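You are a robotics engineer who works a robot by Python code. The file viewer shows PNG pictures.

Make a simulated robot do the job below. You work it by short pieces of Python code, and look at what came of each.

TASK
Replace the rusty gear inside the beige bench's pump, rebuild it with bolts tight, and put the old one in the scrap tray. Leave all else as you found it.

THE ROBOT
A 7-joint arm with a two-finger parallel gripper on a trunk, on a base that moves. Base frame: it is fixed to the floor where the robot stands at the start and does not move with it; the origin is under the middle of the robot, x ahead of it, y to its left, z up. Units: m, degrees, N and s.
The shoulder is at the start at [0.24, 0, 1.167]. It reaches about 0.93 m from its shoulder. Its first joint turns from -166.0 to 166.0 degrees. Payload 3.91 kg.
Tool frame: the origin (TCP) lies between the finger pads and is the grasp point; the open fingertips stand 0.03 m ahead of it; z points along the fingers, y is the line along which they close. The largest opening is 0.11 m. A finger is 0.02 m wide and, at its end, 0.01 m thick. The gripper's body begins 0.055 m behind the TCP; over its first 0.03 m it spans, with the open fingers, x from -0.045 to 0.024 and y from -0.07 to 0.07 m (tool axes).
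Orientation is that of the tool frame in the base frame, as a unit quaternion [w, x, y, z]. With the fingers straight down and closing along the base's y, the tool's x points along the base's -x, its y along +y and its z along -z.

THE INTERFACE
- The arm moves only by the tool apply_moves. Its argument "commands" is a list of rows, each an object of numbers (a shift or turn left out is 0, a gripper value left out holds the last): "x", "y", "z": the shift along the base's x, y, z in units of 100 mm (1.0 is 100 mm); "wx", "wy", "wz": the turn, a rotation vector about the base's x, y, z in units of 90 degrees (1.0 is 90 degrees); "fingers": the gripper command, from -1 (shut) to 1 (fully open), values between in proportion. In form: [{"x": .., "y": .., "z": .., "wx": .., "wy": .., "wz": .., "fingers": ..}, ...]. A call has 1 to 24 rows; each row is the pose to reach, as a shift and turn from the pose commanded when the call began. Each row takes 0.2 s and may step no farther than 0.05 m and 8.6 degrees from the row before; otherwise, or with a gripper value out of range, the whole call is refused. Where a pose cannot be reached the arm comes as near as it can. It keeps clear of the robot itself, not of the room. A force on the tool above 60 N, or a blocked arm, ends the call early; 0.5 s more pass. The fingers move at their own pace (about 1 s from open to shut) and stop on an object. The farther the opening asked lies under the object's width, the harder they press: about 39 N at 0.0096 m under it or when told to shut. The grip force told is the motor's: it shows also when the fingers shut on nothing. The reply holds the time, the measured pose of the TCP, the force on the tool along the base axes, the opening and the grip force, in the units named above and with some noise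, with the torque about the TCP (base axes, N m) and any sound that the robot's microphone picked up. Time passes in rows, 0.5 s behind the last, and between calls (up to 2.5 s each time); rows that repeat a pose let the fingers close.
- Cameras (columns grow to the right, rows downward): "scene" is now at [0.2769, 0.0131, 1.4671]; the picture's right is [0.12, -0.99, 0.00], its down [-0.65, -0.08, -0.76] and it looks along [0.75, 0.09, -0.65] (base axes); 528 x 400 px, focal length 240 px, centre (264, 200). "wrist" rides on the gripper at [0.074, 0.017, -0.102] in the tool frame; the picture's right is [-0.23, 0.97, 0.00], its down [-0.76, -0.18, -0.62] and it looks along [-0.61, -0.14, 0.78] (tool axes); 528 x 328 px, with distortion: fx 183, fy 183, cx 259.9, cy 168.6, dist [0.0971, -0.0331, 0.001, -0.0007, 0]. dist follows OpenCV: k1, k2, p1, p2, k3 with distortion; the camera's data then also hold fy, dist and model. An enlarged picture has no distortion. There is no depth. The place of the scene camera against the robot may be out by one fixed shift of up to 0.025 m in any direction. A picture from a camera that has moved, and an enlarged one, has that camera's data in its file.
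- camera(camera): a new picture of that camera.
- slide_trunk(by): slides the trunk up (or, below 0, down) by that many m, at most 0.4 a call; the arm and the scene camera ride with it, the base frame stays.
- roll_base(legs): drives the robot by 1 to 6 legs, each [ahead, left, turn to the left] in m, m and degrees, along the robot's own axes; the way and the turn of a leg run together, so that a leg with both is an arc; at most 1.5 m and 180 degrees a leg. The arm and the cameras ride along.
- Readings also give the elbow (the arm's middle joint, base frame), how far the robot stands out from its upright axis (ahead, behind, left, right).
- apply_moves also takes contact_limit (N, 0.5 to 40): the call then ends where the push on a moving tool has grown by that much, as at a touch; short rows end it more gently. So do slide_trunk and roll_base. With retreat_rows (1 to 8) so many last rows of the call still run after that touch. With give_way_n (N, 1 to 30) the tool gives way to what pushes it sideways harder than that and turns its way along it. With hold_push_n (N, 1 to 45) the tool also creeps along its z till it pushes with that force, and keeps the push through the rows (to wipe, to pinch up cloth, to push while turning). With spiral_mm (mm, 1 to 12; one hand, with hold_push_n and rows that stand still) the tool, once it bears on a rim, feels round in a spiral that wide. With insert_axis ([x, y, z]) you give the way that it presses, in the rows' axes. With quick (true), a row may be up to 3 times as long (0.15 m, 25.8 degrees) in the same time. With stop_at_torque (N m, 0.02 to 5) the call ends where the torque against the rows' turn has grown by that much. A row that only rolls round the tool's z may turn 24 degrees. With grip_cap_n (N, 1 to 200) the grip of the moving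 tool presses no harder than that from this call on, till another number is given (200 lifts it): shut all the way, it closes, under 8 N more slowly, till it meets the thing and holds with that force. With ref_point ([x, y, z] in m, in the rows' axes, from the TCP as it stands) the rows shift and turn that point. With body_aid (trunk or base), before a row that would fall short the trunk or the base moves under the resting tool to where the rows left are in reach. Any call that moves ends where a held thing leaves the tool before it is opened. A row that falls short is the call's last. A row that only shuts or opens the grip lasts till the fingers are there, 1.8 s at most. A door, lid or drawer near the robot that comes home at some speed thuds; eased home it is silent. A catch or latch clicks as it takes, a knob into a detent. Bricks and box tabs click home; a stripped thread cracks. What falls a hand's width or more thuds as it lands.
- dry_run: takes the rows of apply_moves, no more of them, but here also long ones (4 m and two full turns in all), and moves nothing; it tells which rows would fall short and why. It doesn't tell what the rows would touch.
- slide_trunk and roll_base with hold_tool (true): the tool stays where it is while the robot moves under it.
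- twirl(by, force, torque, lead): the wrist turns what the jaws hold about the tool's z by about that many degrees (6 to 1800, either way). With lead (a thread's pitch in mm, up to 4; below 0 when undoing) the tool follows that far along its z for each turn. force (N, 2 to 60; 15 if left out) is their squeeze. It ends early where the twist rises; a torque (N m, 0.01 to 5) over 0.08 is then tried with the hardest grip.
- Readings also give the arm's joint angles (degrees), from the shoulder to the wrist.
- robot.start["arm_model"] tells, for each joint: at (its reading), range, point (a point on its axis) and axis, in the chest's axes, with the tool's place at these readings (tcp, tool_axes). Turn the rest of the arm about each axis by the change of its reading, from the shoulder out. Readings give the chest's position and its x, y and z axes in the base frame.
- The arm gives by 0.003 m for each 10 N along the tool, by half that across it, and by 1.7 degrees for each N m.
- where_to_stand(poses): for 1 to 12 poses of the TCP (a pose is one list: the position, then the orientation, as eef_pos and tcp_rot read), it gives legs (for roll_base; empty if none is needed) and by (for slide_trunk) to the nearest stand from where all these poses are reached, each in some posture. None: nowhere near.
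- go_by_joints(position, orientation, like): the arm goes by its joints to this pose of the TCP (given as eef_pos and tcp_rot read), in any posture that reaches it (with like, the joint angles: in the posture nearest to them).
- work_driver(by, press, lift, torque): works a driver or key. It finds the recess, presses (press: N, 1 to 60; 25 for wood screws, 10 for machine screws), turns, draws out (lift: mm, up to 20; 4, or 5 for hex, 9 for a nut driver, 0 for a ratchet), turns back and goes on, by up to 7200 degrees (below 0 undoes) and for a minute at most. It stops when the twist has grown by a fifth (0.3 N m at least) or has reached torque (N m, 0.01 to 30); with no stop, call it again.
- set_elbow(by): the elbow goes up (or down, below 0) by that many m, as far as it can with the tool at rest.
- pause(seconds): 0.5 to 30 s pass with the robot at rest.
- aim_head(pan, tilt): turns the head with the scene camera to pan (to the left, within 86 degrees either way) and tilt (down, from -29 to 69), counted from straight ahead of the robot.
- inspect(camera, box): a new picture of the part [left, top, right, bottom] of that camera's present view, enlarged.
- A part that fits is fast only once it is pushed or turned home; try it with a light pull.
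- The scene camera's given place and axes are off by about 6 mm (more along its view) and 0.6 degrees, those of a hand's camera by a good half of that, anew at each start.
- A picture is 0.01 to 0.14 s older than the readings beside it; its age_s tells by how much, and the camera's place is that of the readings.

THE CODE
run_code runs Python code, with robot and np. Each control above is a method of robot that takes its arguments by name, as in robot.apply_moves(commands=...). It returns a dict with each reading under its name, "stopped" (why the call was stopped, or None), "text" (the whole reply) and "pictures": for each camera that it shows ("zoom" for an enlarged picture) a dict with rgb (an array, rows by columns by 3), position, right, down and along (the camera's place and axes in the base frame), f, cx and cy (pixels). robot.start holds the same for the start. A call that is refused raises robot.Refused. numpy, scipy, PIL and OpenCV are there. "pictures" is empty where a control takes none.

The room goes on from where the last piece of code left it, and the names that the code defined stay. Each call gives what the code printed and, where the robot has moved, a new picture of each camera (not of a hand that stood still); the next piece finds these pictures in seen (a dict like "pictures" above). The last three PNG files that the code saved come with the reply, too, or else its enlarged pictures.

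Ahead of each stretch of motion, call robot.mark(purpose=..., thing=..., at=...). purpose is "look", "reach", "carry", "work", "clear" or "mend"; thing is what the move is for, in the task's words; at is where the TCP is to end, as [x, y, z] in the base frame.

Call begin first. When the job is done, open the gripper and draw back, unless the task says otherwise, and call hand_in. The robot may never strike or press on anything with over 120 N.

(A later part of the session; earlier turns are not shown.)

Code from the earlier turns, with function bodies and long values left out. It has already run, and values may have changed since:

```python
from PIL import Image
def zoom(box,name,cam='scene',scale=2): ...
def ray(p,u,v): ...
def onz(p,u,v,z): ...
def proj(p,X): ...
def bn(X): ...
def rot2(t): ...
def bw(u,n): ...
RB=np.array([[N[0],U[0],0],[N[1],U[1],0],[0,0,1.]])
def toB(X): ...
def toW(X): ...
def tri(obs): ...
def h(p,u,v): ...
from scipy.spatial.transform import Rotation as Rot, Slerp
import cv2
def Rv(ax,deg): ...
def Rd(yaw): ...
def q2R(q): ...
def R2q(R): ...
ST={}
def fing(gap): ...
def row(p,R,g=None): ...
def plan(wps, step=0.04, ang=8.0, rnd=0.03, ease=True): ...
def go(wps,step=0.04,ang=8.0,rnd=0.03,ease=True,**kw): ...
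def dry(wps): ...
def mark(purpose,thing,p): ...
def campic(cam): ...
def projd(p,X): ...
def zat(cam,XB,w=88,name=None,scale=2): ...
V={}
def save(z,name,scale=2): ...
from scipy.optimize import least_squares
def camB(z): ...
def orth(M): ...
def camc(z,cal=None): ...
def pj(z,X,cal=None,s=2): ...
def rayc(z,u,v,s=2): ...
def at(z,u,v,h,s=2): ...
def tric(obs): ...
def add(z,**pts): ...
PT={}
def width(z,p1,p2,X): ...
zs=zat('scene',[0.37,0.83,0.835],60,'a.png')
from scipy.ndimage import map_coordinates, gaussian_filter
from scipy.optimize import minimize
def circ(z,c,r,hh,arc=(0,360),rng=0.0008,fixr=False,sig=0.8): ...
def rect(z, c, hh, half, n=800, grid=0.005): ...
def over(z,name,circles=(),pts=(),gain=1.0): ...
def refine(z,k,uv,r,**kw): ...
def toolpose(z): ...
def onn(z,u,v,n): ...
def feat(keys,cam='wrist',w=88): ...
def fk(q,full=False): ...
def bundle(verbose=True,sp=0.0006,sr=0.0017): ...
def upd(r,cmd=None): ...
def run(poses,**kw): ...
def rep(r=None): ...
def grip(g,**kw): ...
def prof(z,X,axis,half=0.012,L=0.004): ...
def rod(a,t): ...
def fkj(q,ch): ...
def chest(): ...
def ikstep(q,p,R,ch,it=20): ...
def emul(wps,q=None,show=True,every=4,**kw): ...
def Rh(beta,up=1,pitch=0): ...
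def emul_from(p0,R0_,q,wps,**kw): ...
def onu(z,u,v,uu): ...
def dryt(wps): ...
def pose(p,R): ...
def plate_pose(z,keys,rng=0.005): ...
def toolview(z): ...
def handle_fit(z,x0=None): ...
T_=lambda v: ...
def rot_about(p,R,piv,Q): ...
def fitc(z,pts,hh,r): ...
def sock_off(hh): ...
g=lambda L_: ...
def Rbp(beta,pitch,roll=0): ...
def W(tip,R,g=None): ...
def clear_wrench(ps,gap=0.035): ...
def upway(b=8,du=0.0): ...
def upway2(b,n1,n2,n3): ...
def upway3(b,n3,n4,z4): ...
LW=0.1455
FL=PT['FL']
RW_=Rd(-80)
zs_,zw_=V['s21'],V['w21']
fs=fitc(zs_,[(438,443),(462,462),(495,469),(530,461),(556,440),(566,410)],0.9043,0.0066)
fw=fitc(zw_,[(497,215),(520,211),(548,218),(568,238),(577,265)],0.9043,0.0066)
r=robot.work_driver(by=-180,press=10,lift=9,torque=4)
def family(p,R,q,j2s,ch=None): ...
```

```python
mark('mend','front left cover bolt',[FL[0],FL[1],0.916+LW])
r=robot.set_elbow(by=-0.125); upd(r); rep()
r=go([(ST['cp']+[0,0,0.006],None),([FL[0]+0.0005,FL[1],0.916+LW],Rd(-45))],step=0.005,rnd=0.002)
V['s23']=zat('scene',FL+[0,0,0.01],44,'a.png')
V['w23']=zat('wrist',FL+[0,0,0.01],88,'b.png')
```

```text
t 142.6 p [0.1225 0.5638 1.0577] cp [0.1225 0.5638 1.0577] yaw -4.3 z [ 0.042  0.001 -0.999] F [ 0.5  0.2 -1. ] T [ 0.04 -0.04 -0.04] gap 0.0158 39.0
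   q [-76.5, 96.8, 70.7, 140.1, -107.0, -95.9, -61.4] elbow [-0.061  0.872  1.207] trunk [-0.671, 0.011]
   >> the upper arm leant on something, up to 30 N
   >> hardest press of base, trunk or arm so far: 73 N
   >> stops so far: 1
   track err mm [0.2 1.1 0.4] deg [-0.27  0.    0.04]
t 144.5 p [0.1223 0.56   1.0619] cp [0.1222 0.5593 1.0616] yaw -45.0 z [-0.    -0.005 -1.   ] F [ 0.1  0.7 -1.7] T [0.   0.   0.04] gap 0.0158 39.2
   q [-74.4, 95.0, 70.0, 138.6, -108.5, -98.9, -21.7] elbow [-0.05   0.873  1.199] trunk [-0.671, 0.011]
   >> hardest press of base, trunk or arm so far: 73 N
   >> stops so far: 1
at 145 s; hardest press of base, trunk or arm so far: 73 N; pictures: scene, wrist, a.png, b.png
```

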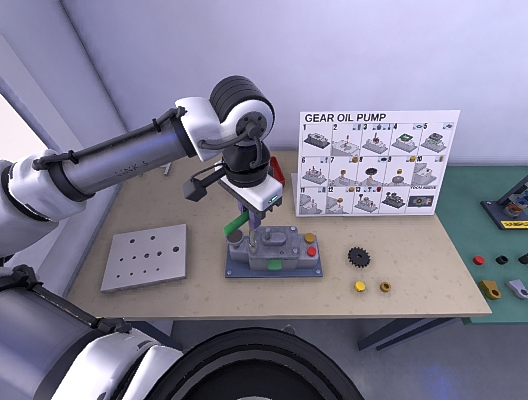

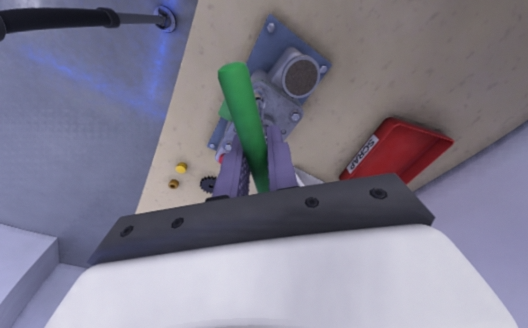

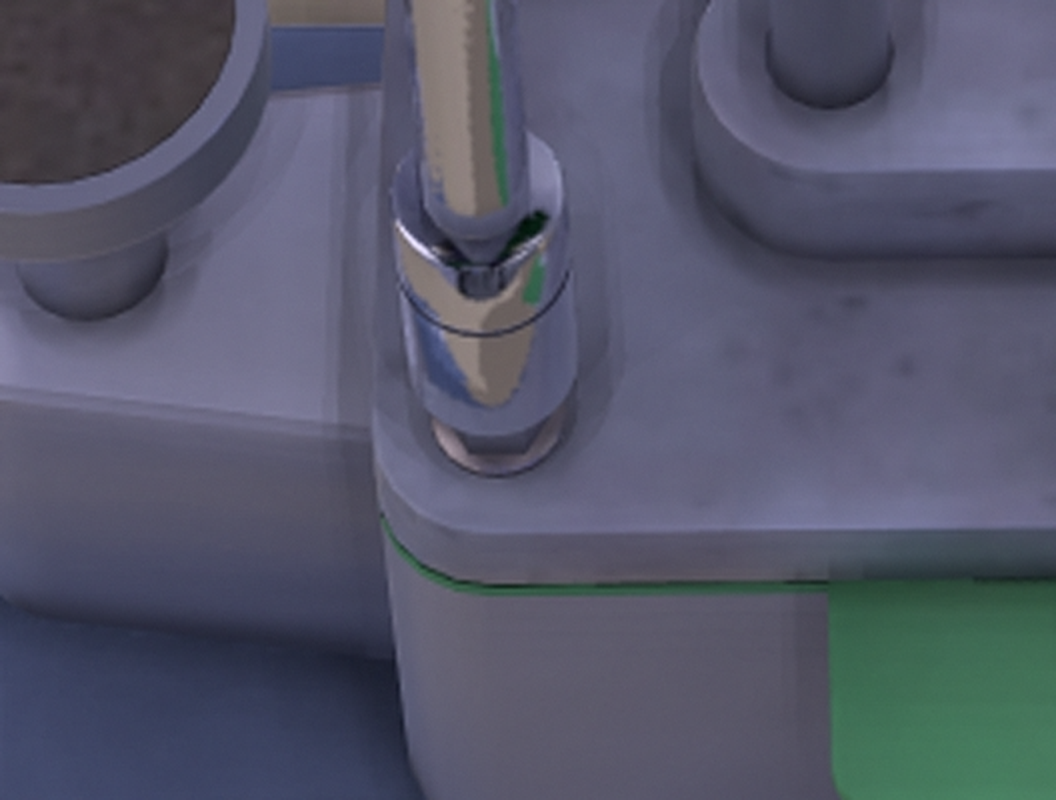

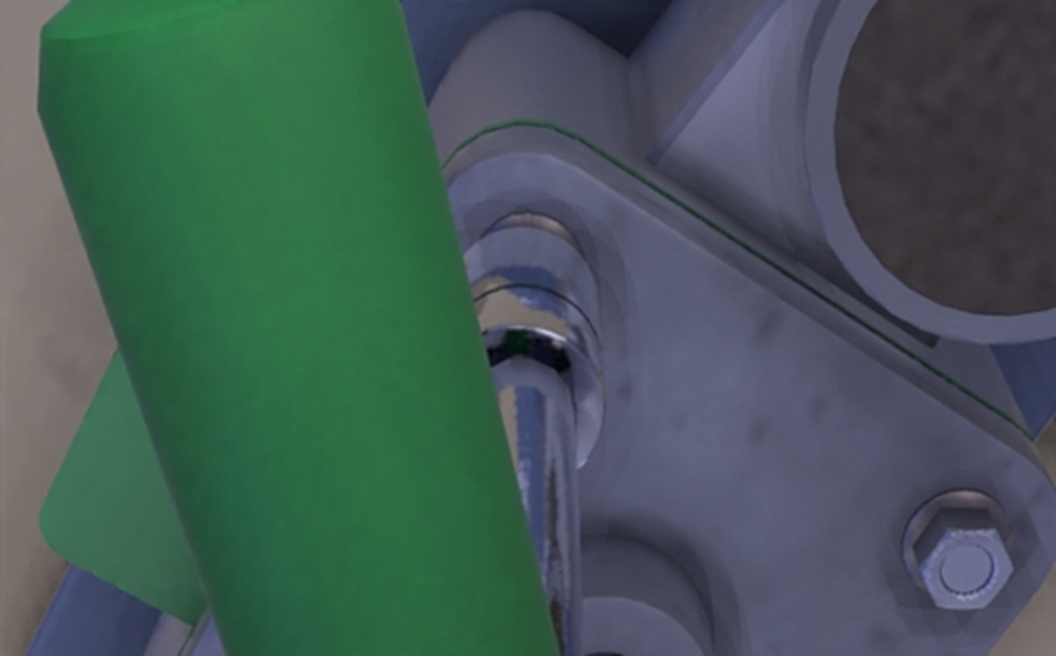

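```python
def darkcirc(z,c,r,hh,arc,rng=0.002):
    im=gaussian_filter(z['rgb'].astype(float).mean(2),0.7); th=np.radians(np.linspace(*arc,40)); e=np.stack([np.cos(th),np.sin(th),0*th],1)
    def val(x,dr=0):
        uv=pj(z,np.array([x[0],x[1],hh])+e*(r+dr),s=1)-0.5; return map_coordinates(im,[uv[:,1],uv[:,0]],order=1,mode='nearest')
    def cost(x):
        v=val(x); return -np.mean(np.clip(np.minimum(val(x,0.00045),val(x,-0.00045))-v,-5,25))
    g=np.arange(-rng,rng+1e-9,0.0002); best=min(((cost(np.array(c[:2])+[a,b]),a,b) for a in g for b in g))
    x=np.array(c[:2])+best[1:]; s=minimize(lambda d:cost(x+d*1e-3),[0,0],method='Nelder-Mead',options=dict(initial_simplex=[[0,0],[0.15,0],[0,0.15]],xatol=0.01))
    return x+s.x*1e-3,-s.fun
def azim(z,X): d=camc(z)[0]-X; return np.degrees(np.arctan2(d[1],d[0]))
z=V['s21']; tipc=np.array([0.1226-0.0026,0.5601+0.001])
for hr in (0.017,0.019,0.021,0.023):
    c_,q_=darkcirc(z,tipc,0.008,0.917+hr,(115,245),0.003); print(hr,(c_-tipc)*1e3,q_)
z=V['w21']
for hr in (0.017,0.019,0.021,0.023):
    a_=azim(z,FL); c_,q_=darkcirc(z,[0.1189,0.5599],0.008,0.917+hr,(a_-75,a_+30),0.003); print(hr,(c_-[0.1189,0.5599])*1e3,q_)
def hexang(z,c,hh,rv=0.00577):
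    # angle of a vertex (mod 60) of the head's top outline
    im=gaussian_filter(z['rgb'].astype(float),(0.8,0.8,0)); best=[]
    for a in np.arange(0,60,1.0):
        for dx in np.arange(-0.0012,0.00121,0.0002):
            for dy in np.arange(-0.0012,0.00121,0.0002):
                th=np.radians(a+30+60*np.arange(6)); nrm=np.stack([np.cos(th),np.sin(th),0*th],1); tg=np.stack([-np.sin(th),np.cos(th),0*th],1)
                X=np.array([c[0]+dx,c[1]+dy,hh])+nrm[:,None]*0.0049+tg[:,None]*np.linspace(-0.0024,0.0024,5)[None,:,None]
                best.append((a,dx,dy,X,nrm))
    X=np.array([b[3] for b in best]); Nn=np.array([b[4] for b in best])[:,:,None]
    def smp(Y): uv=pj(z,Y,s=1)-0.5; return map_coordinates(im.mean(2),[uv[...,1],uv[...,0]],order=1,mode='nearest')
    sc=np.sqrt(np.maximum(smp(X-Nn*0.0003)-smp(X+Nn*0.0003),0)).mean((1,2)); j=sc.argmax(); return best[j][0],np.array(c[:2])+best[j][1:3],sc[j]
for k in ('FL','FR','BL','BR'):
    print(k,[ (hexang(V[n],PT[k],PT[k][2]-0.0004)[0]) for n in dict(FL=['w3_f','w2_c','s_pump'],FR=['w3_f','w2_b','s_pump'],BL=['spc_on','w23','s_pump'],BR=['spc_on','w4_a','s_pump'])[k]])
im=cv2.resize(zs['rgb'][140:210,290:360],None,fx=10,fy=10,interpolation=cv2.INTER_CUBIC); Image.fromarray(im).save('a.png')
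```

```text
0.017 [1.785  0.2969] 23.323086862408992
0.019 [0.7288 0.2099] 23.534926061144795
0.021 [-0.3312  0.0953] 23.726213588135533
0.023 [-1.3859 -0.0137] 23.8816848075577
0.017 [-0.2486 -0.7257] 15.076390929871977
0.019 [-0.2011 -0.1521] 15.355274713530488
0.021 [-0.1542  0.44  ] 15.641833491525682
0.023 [-0.1346  1.0388] 15.890651649259627
FL [np.float64(33.0), np.float64(34.0), np.float64(31.0)]
FR [np.float64(32.0), np.float64(31.0), np.float64(31.0)]
BL [np.float64(31.0), np.float64(32.0), np.float64(0.0)]
BR [np.float64(30.0), np.float64(31.0), np.float64(32.0)]
at 145 s; hardest press of base, trunk or arm so far: 73 N; pictures: a.png
```

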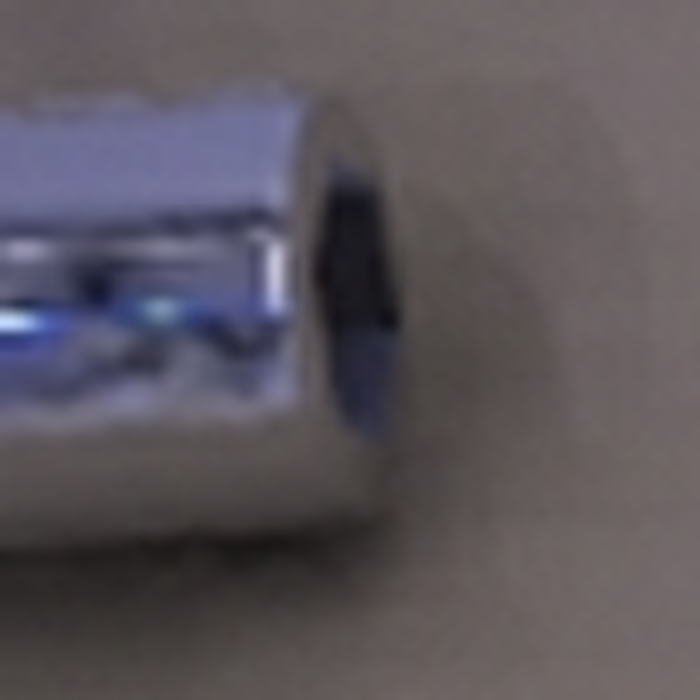

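```python
def sockoff(b,tipz=None,show=True,zf=0.9043):
    B=PT[b]; tipz=ST['p'][2]-LW if tipz is None else tipz; g=ST['p']+ST['R'][:,2]*LW
    zs_=zat('scene',B+[0,0,0.01],44); zw_=zat('wrist',B+[0,0,0.01],88); out=[]
    a_=azim(zs_,B); fs=circ(zs_,B[:2]+[0.0008,0.0008],0.00657,zf,arc=(a_-50,a_+50),rng=0.0014,fixr=True); rs,qs=darkcirc(zs_,g,0.008,tipz+0.020,(a_-65,a_+65),0.003)
    a_=azim(zw_,B); fw=darkcirc(zw_,B,0.00657,zf,(a_-55,a_+25),0.002); rw,qw=darkcirc(zw_,g,0.008,tipz+0.020,(a_-75,a_+30),0.003)
    os_,ow=rs-fs[0][:2],rw-fw[0]
    print(b,'socket-bolt mm: scene',(os_*1e3).round(2),round(qs),round(fs[2]*1e3,2),'wrist',(ow*1e3).round(2),round(qw),round(fw[1]))
    if show:
        over(zs_,'a.png',circles=[(fs[0],0.00657),(np.r_[rs,tipz+0.02],0.008)]); over(zw_,'b.png',circles=[(np.r_[fw[0],zf],0.00657),(np.r_[rw,tipz+0.02],0.008)],gain=1.3)
    return os_,ow
_rep=rep
def rep(r=None):
    r=r or ST['r']
    R=ST['R']; yaw=np.degrees(np.arctan2(-R[0,1],R[1,1]))
    print('t',r['clock'],'p',ST['p'],'cp',ST['cp'],'yaw %.1f'%yaw,'z',R[:,2].round(3),'F',(np.array(r['force'])@RB).round(1),'T',(np.array(r['ft_torque'])@RB).round(2),'gap',r['finger_gap'],r['finger_force'])
    print('   q',r['joint angles'],'elbow',toB(r['elbow']).round(3),'trunk',r['trunk travel left (down, up)'])
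    known=('clock','eef_pos','tcp_rot','force:','ft_torque','finger_','joint angles','elbow','trunk travel','robot x','stands out','chest','head pan','joints allow','hardest press of base, trunk or arm so far: 73 N','stops so far')
    for l in r['text'].split('\n'):
        if l.strip() and not l.startswith(known): print('   >>',l)
o1,o2=sockoff('FL')
```

```text
FL socket-bolt mm: scene [-0.43  0.38] 22 0.03 wrist [-0.23 -0.03] 16 8
at 145 s; hardest press of base, trunk or arm so far: 73 N; pictures: a.png, b.png
```

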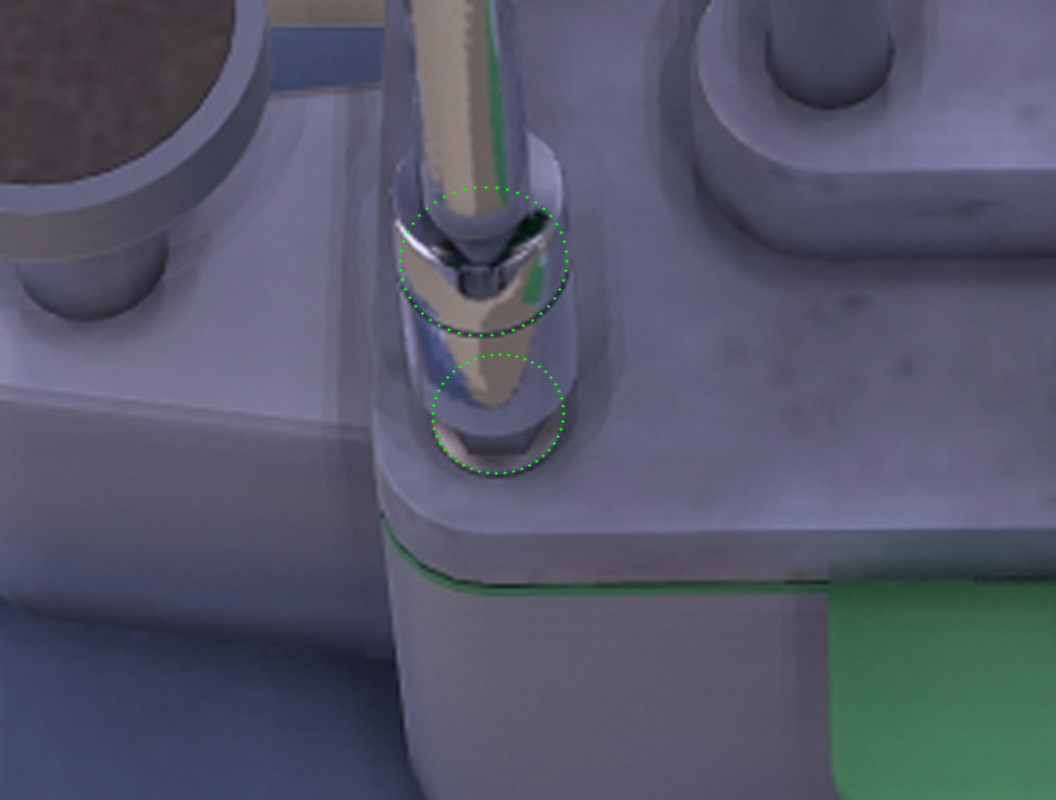

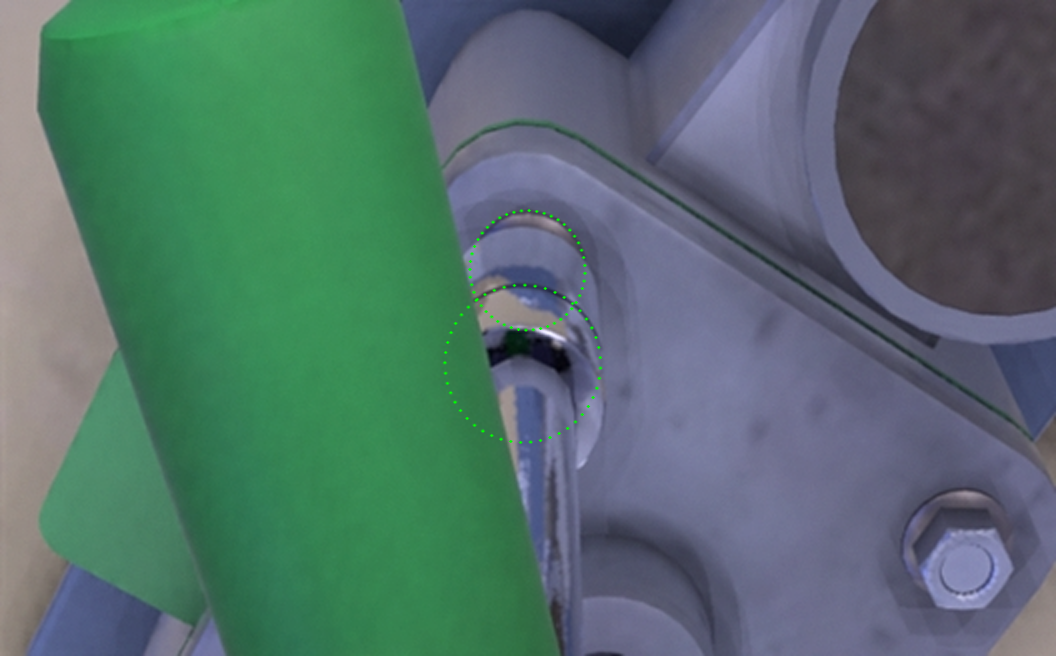

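```python
ST['K']=0.0
def yawof(R): return np.degrees(np.arctan2(-R[0,1],R[1,1]))
def spin(R,deg): return R@Rv([0,0,1],-deg)   # roll about the tool's own z; positive = anticlockwise from above
mark('work','front left cover bolt',[FL[0],FL[1],0.905+LW])
p0=ST['cp']+[0.0003,-0.0002,0]; R1=spin(ST['cR'],16)
r=go([(p0-[0,0,0.003],R1)],ease=False)
r=go([(p0-[0,0,0.016],R1)],step=0.002,contact_limit=5)
print('tip z',ST['p'][2]-LW); o1,o2=sockoff('FL')
```

```text
track err mm [-0.6 -0.8  1. ] deg [-0.17 -0.12 -0.2 ]
t 145.4 p [0.1219 0.5583 1.0596] cp [0.1225 0.5591 1.0586] yaw -29.2 z [ 0.002 -0.004 -1.   ] F [ 0.1 -0.3 -1.9] T [ 0.02  0.02 -0.04] gap 0.0158 39.1
   q [-74.8, 96.7, 71.0, 138.8, -108.7, -96.9, -37.2] elbow [-0.051  0.872  1.209] trunk [-0.671, 0.011]
t 146.7 p [0.122  0.56   1.0582] cp [0.1225 0.5591 1.0582] yaw -29.2 z [ 0.004 -0.004 -1.   ] F [ 0.2 -1.2  1. ] T [-0.02 -0.05 -0.02] gap 0.0158 38.8
   q [-75.1, 96.6, 72.0, 139.2, -107.9, -96.3, -37.1] elbow [-0.052  0.875  1.21 ] trunk [-0.675, 0.008]
   >> stopped in row 4: the force on the tool changed by as much as was asked; the commanded pose now lies on the row's line, as far along as the tool got
tip z 0.912728389457814
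FL socket-bolt mm: scene [ 0.6  -0.37] 21 0.12 wrist [ 0.17 -1.3 ] 15 9
at 147 s; hardest press of base, trunk or arm so far: 73 N; pictures: scene, wrist, a.png, b.png
```

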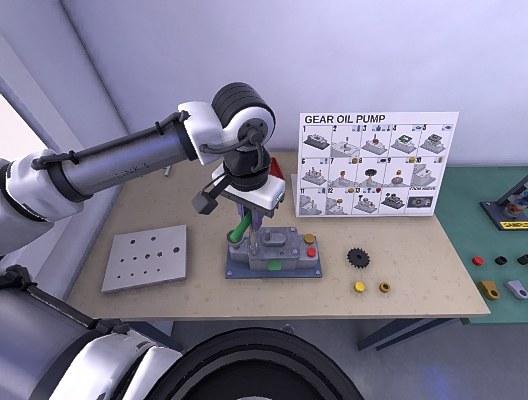

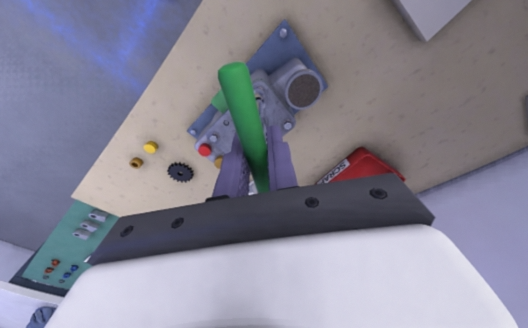

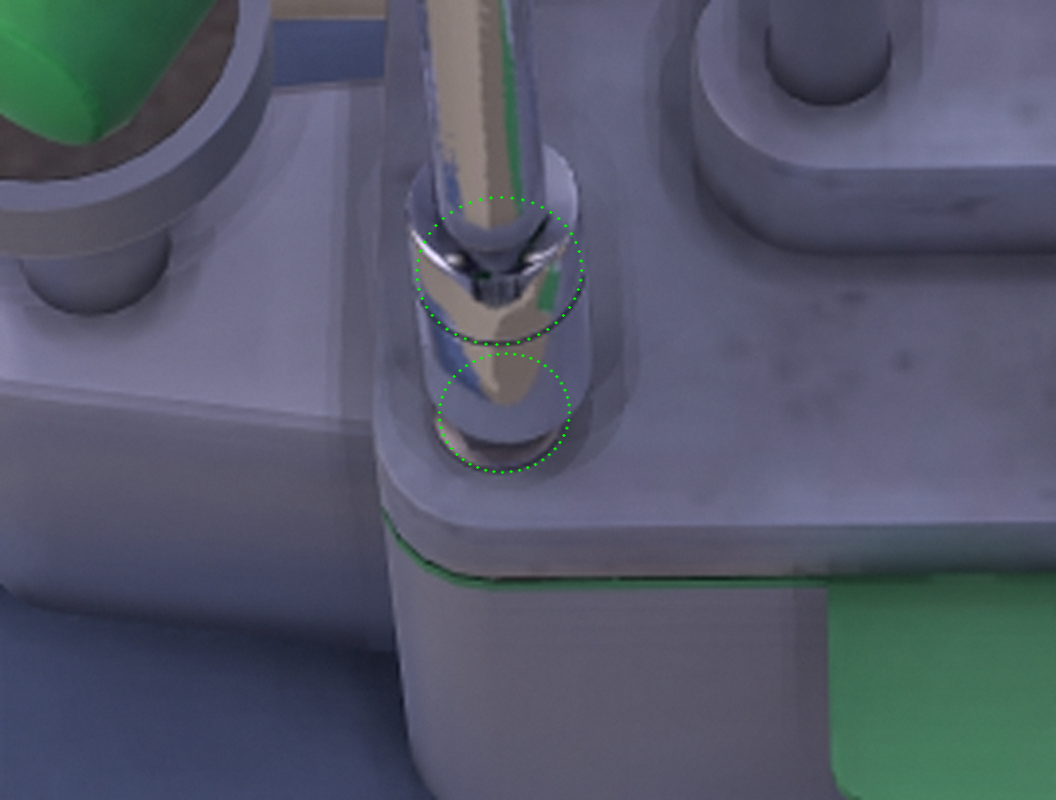

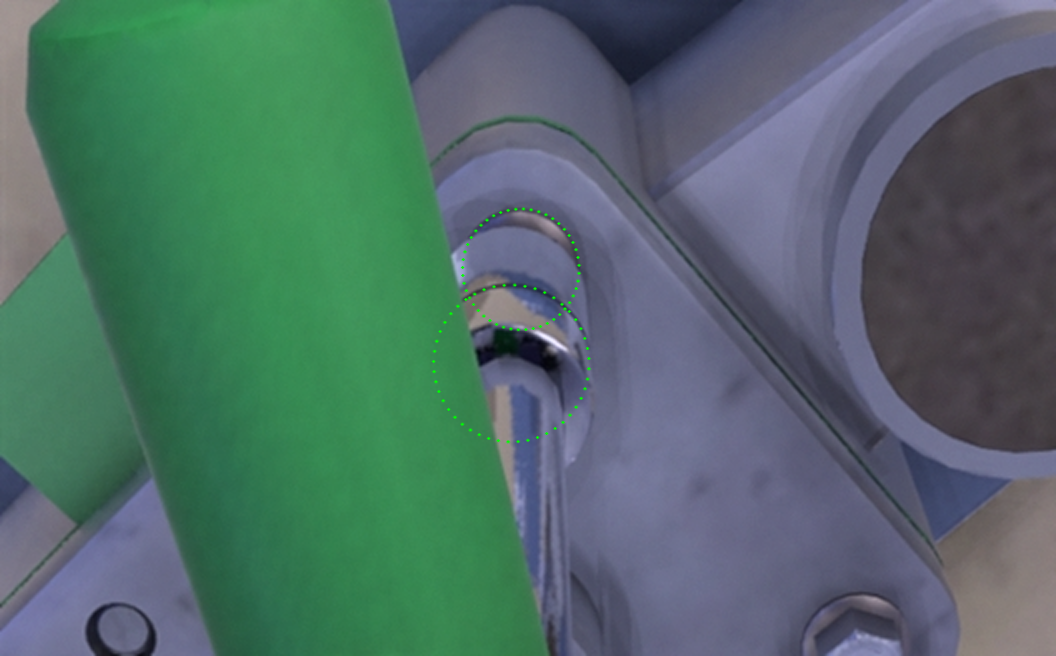

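```python
def slide(d,push=4,n=6,hold=6,twist=0):
    p0,R0_=ST['cp'].copy(),ST['cR'].copy(); d=np.r_[d,0]
    return run([(p0+d*s,spin(R0_,twist*s),None) for s in list(np.linspace(0,1,n+1)[1:])+[1]*hold],hold_push_n=push,insert_axis=[0,0,-1])
r=slide([-0.0005,0.0018])
print('tip z',ST['p'][2]-LW); o1,o2=sockoff('FL')
```

```text
t 149.4 p [0.122  0.5607 1.0527] cp [0.122  0.5607 1.0527] yaw -29.1 z [ 0.003 -0.004 -1.   ] F [-0.7 -0.6 -1.3] T [-0.01 -0.02  0.07] gap 0.0158 38.5
   q [-75.4, 96.0, 72.8, 139.5, -107.0, -96.1, -36.9] elbow [-0.055  0.873  1.204] trunk [-0.675, 0.008]
   >> mean force: [-0.09, -0.33, -1.19]
tip z 0.9071905589035241
FL socket-bolt mm: scene [0.17 0.29] 19 0.05 wrist [ 1.03 -0.56] 13 2
at 149 s; hardest press of base, trunk or arm so far: 73 N; pictures: scene, wrist, a.png, b.png
```

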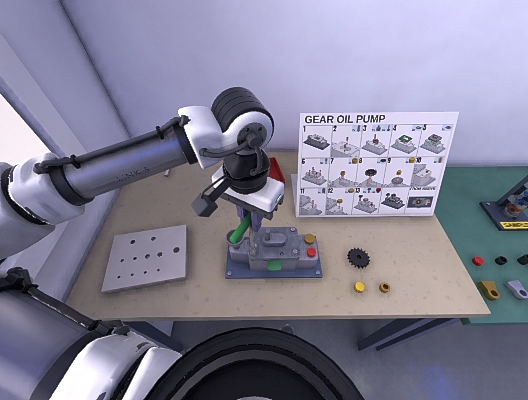

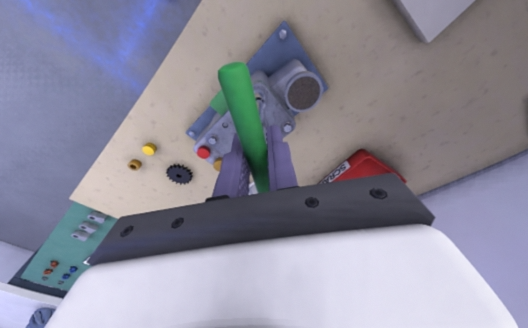

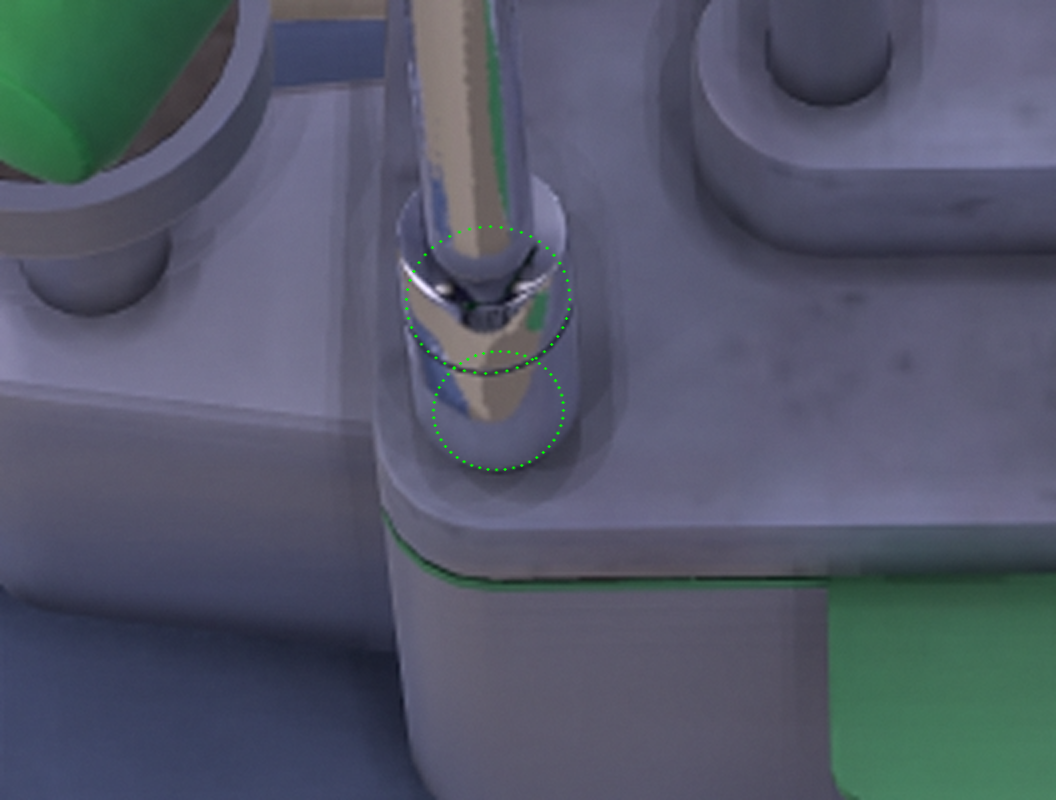

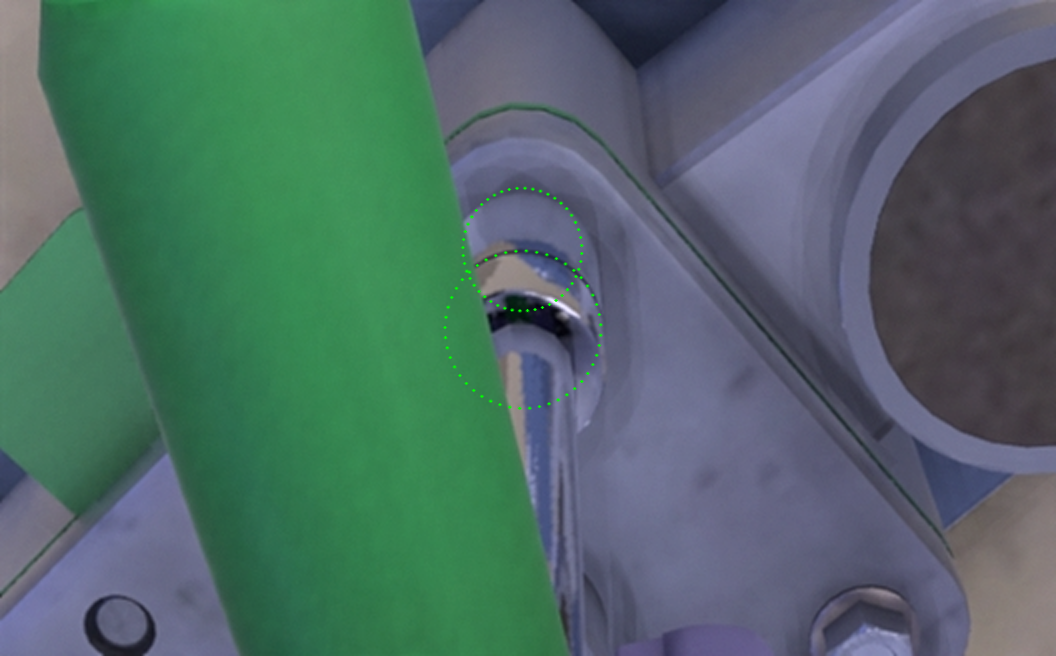

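```python
def Tz(): return float(ST['r']['ft_torque'][2])
def turn(deg,step=6,hold=0,**kw):
    p0,R0_=ST['cp'].copy(),ST['cR'].copy(); n=int(np.ceil(abs(deg)/step))
    return run([(p0,spin(R0_,deg*s),None) for s in list(np.linspace(0,1,n+1)[1:])+[1]*hold],**kw)
import io,contextlib
def quiet(f,*a,**k):
    with contextlib.redirect_stdout(io.StringIO()): return f(*a,**k)
log=[]
for i in range(10):
    r=quiet(turn,5,step=5) if i else quiet(turn,5,step=2.5,hold=1,hold_push_n=5,insert_axis=[0,0,-1])
    log.append(Tz()); print(round(yawof(ST['R']),1),'Tz',Tz(),'F',r['force'],'gap',r['finger_gap'],'z',round(ST['p'][2]-LW,4),'j2',r['joint angles'][1],r['stopped'],[l for l in r['text'].split('\n') if 'heard' in l])
    if r['stopped'] or r['finger_gap']>0.020 or abs(Tz())>3 or (max(np.abs(log))>0.25 and abs(Tz())<0.5*max(np.abs(log))): break
rep()
```

```text
-24.2 Tz -0.18 F [-1.0, -0.5, 5.9] gap 0.0158 z 0.9059 j2 96.6 None []
-19.4 Tz -0.12 F [-0.8, 0.4, 5.4] gap 0.0158 z 0.9057 j2 97.1 None []
-14.4 Tz -0.08 F [-1.1, -0.7, 5.4] gap 0.0158 z 0.9063 j2 97.6 None []
-9.1 Tz -0.03 F [-1.0, -0.3, 5.3] gap 0.0158 z 0.9058 j2 98.1 None []
-4.0 Tz -0.04 F [0.4, 0.1, 5.1] gap 0.0158 z 0.9056 j2 98.7 None []
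0.8 Tz -0.03 F [-1.2, -1.6, 4.3] gap 0.0158 z 0.9055 j2 99.6 None []
6.0 Tz -0.02 F [0.4, -0.9, 5.5] gap 0.0158 z 0.9064 j2 100.1 None []
10.9 Tz -0.03 F [0.1, -0.5, 5.9] gap 0.0158 z 0.9063 j2 100.7 None []
15.7 Tz 0.01 F [-0.1, -0.4, 5.9] gap 0.0158 z 0.9062 j2 101.2 None []
21.0 Tz 0.0 F [0.9, -0.9, 2.3] gap 0.0158 z 0.9059 j2 101.8 None []
t 155.1 p [0.1208 0.5608 1.0514] cp [0.1236 0.5591 1.0514] yaw 21.0 z [ 0.005  0.003 -1.   ] F [1.2 0.2 2.3] T [-0.01 -0.04  0.  ] gap 0.0158 39.1
   q [-76.9, 101.8, 75.3, 139.8, -108.5, -90.3, -85.5] elbow [-0.061  0.87   1.242] trunk [-0.675, 0.008]
at 155 s; hardest press of base, trunk or arm so far: 73 N; pictures: scene, wrist
```

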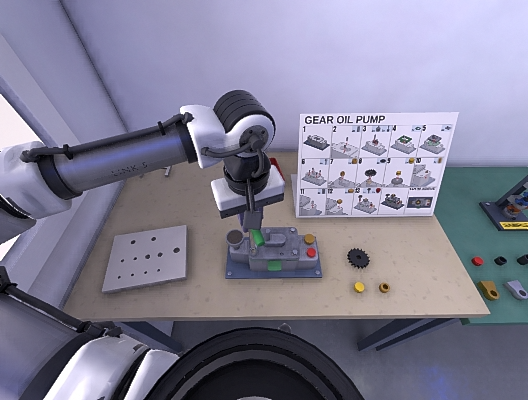

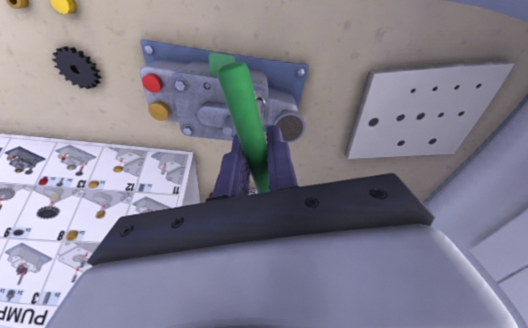

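```python
ST['K']=0.25
def tobolt(b,yaw,via=()):
    B=PT[b]; t=np.array([B[0]+0.0006,B[1]+0.0012])
    wps=[(ST['cp']+[0,0,0.016],ST['cR'])]+[([*v,0.925+LW],None) for v in via]+[([*t,0.925+LW],Rd(yaw)),([*t,0.9145+LW],)]
    ST['cp']=0.5*(ST['cp']+ST['p']); wps[0]=(ST['cp']+[0,0,0.018],ST['cR'])
    r=go(wps,rnd=0.005,step=0.03)
    return r
def seat(b,lim=4):
    r=go([(ST['cp']-[0,0,0.012],ST['cR'])],step=0.002,contact_limit=lim)
    tz=ST['p'][2]-LW; print('tip z',tz); return tz
mark('carry','T-handle socket wrench',[*PT['FR'][:2],0.9145+LW])
r=tobolt('FR',-29)
o1,o2=sockoff('FR')
```

```text
track err mm [ 1.  -0.3 -2.2] deg [ 0.19 -0.06  0.34]
t 157.2 p [0.1245 0.4621 1.0578] cp [0.1238 0.4623 1.0594] yaw -28.7 z [ 0.001  0.003 -1.   ] F [-0.2  0.4  1.2] T [ 0.1  -0.01  0.  ] gap 0.0158 38.3
   q [-56.8, 100.6, 74.1, 137.2, -108.8, -92.9, -53.8] elbow [0.044 0.812 1.235] trunk [-0.675, 0.008]
FR socket-bolt mm: scene [0.74 0.62] 21 0.03 wrist [ 0.45 -0.01] 17 3
at 157 s; hardest press of base, trunk or arm so far: 73 N; pictures: scene, wrist, a.png, b.png
```

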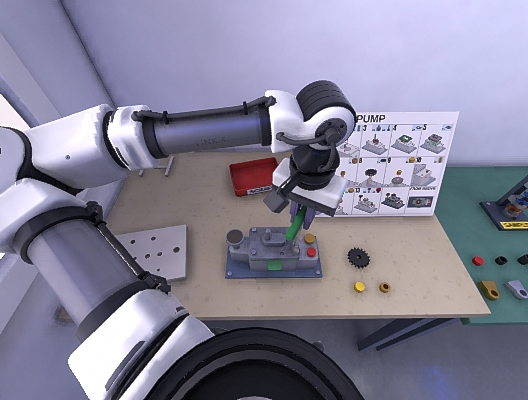

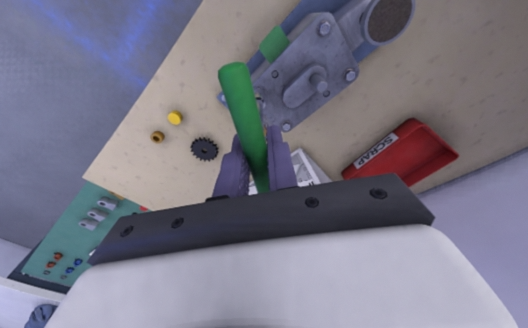

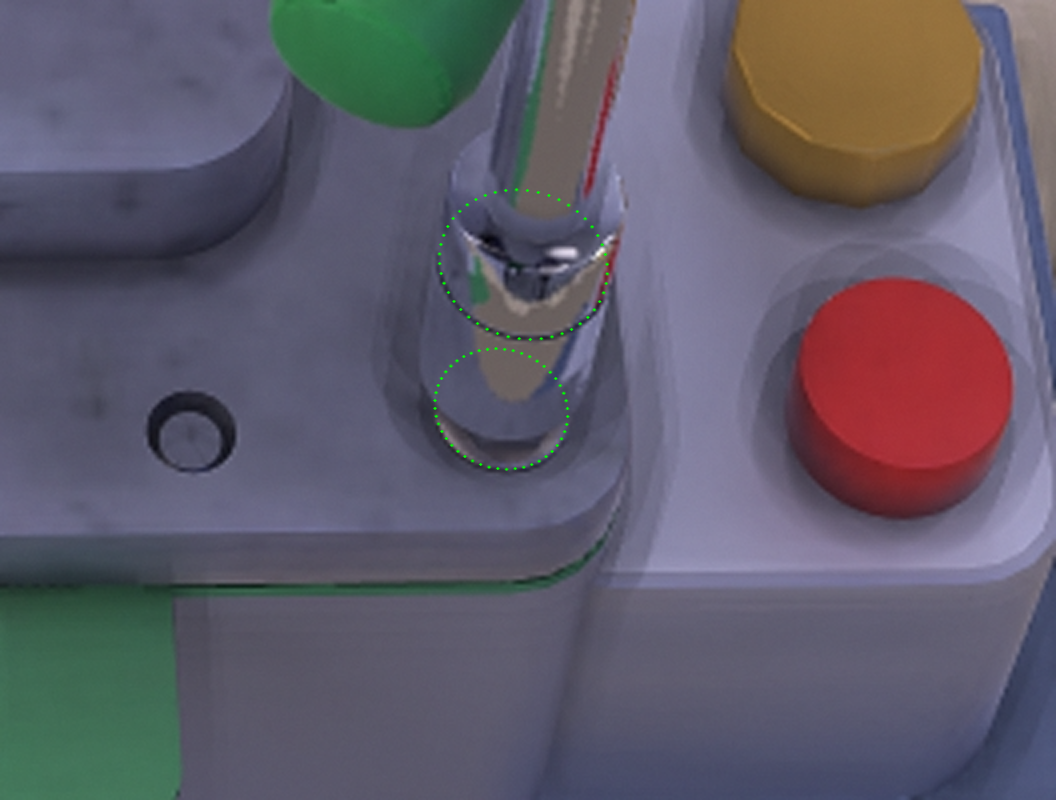

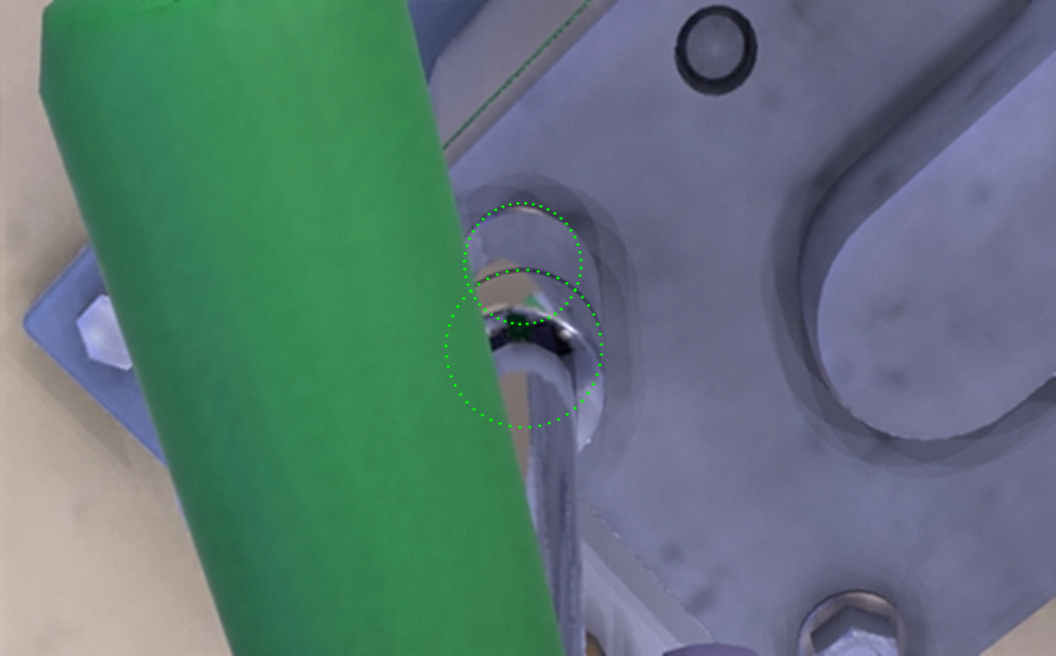

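```python
def crack(b):
    log=[]
    for i,d in enumerate([2,2,2,3,41]):
        r=quiet(turn,d,step=7); log.append(Tz()); print(round(yawof(ST['R']),1),'Tz',Tz(),'F',r['force'],'gap',r['finger_gap'],'z',round(ST['p'][2]-LW,4),'j2',r['joint angles'][1],r['stopped'])
        if r['stopped'] or abs(Tz())>1.2: break
mark('work','front right cover bolt',[*PT['FR'][:2],0.906+LW])
r=slide([-0.001,-0.0009],push=5,hold=8); tz=ST['p'][2]-LW; print('tip z',tz)
if tz<0.909: crack('FR')
else: o1,o2=sockoff('FR')
```

```text
t 160.2 p [0.1235 0.4613 1.0572] cp [0.1235 0.4613 1.0572] yaw -28.6 z [ 0.004  0.001 -1.   ] F [0.3 1.4 3. ] T [ 0.09 -0.1   0.02] gap 0.0158 38.8
   q [-56.8, 100.6, 74.0, 137.5, -108.8, -92.8, -54.1] elbow [0.044 0.812 1.235] trunk [-0.675, 0.008]
   >> mean force: [0.75, -0.24, 3.34]
tip z 0.9117498047615749
FR socket-bolt mm: scene [0.76 0.41] 21 0.03 wrist [ 0.32 -0.15] 16 3
at 160 s; hardest press of base, trunk or arm so far: 73 N; pictures: scene, wrist, a.png, b.png
```

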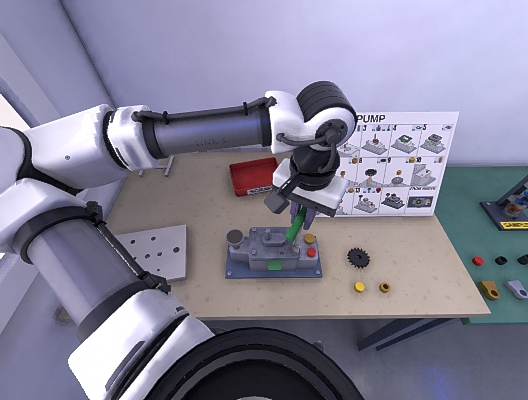

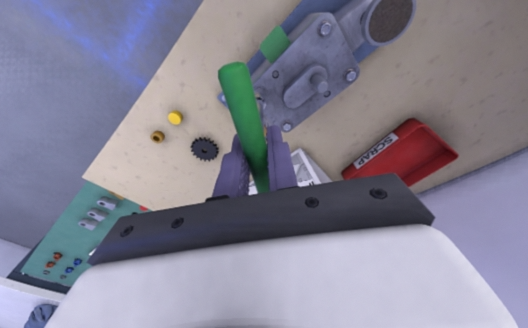

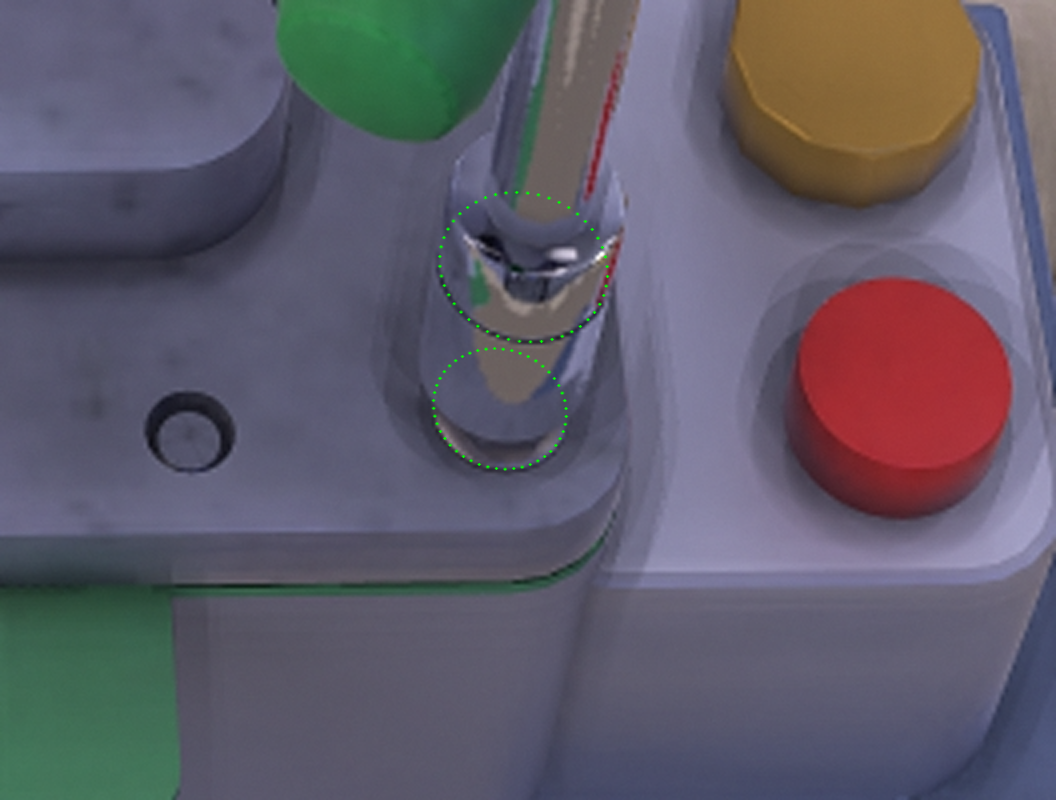

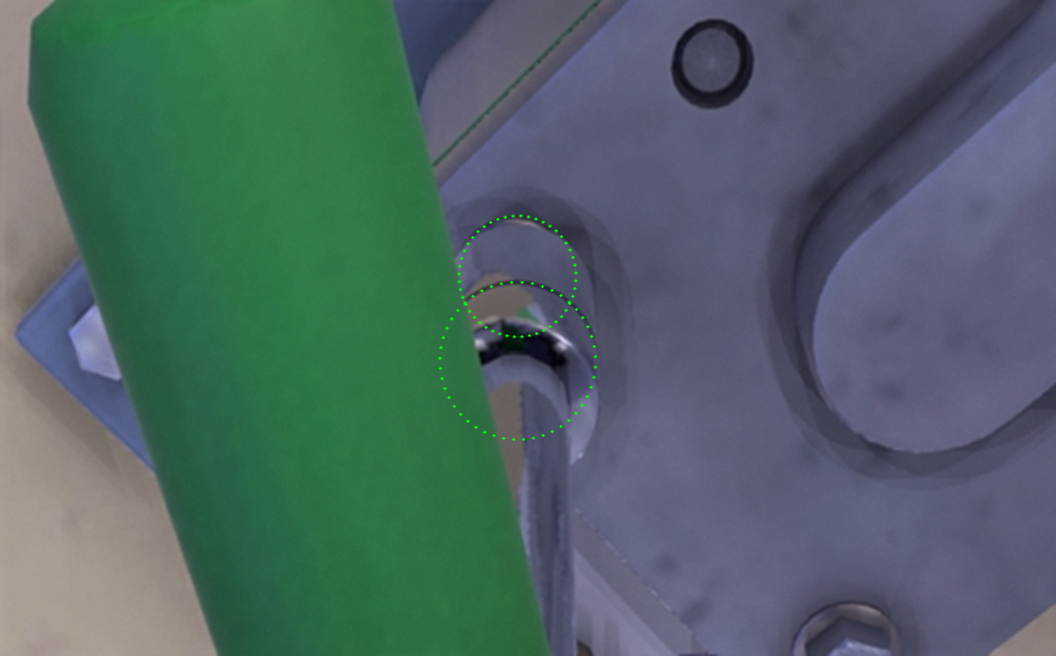

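```python
def wslide(d,push=4,amp=4,hold=6):
    p0,R0_=ST['cp'].copy(),ST['cR'].copy(); d=np.r_[d,0]
    tw=[0.5,1,0,-1,-0.5,0]+[0]*hold; ss=[0.25,0.5,0.75,1,1,1]+[1]*hold
    return run([(p0+d*s,spin(R0_,amp*t),None) for s,t in zip(ss,tw)],hold_push_n=push,insert_axis=[0,0,-1])
r=wslide([-0.0005,-0.0004],push=5); tz=ST['p'][2]-LW; print('tip z',tz)
if tz<0.909: crack('FR')
else: o1,o2=sockoff('FR')
```

```text
t 162.8 p [0.1223 0.4616 1.059 ] cp [0.1223 0.4616 1.059 ] yaw -28.8 z [ 0.004 -0.001 -1.   ] F [1.5 1.7 2.4] T [ 0.01 -0.06  0.01] gap 0.0158 39.3
   q [-56.8, 100.2, 73.7, 137.7, -108.7, -93.1, -54.0] elbow [0.045 0.817 1.23 ] trunk [-0.675, 0.008]
   >> mean force: [0.25, -0.04, 3.64]
tip z 0.913465232641927
FR socket-bolt mm: scene [-1.06  0.52] 20 0.09 wrist [-0.76 -0.09] 18 1
at 163 s; hardest press of base, trunk or arm so far: 73 N; pictures: scene, wrist, a.png, b.png
```

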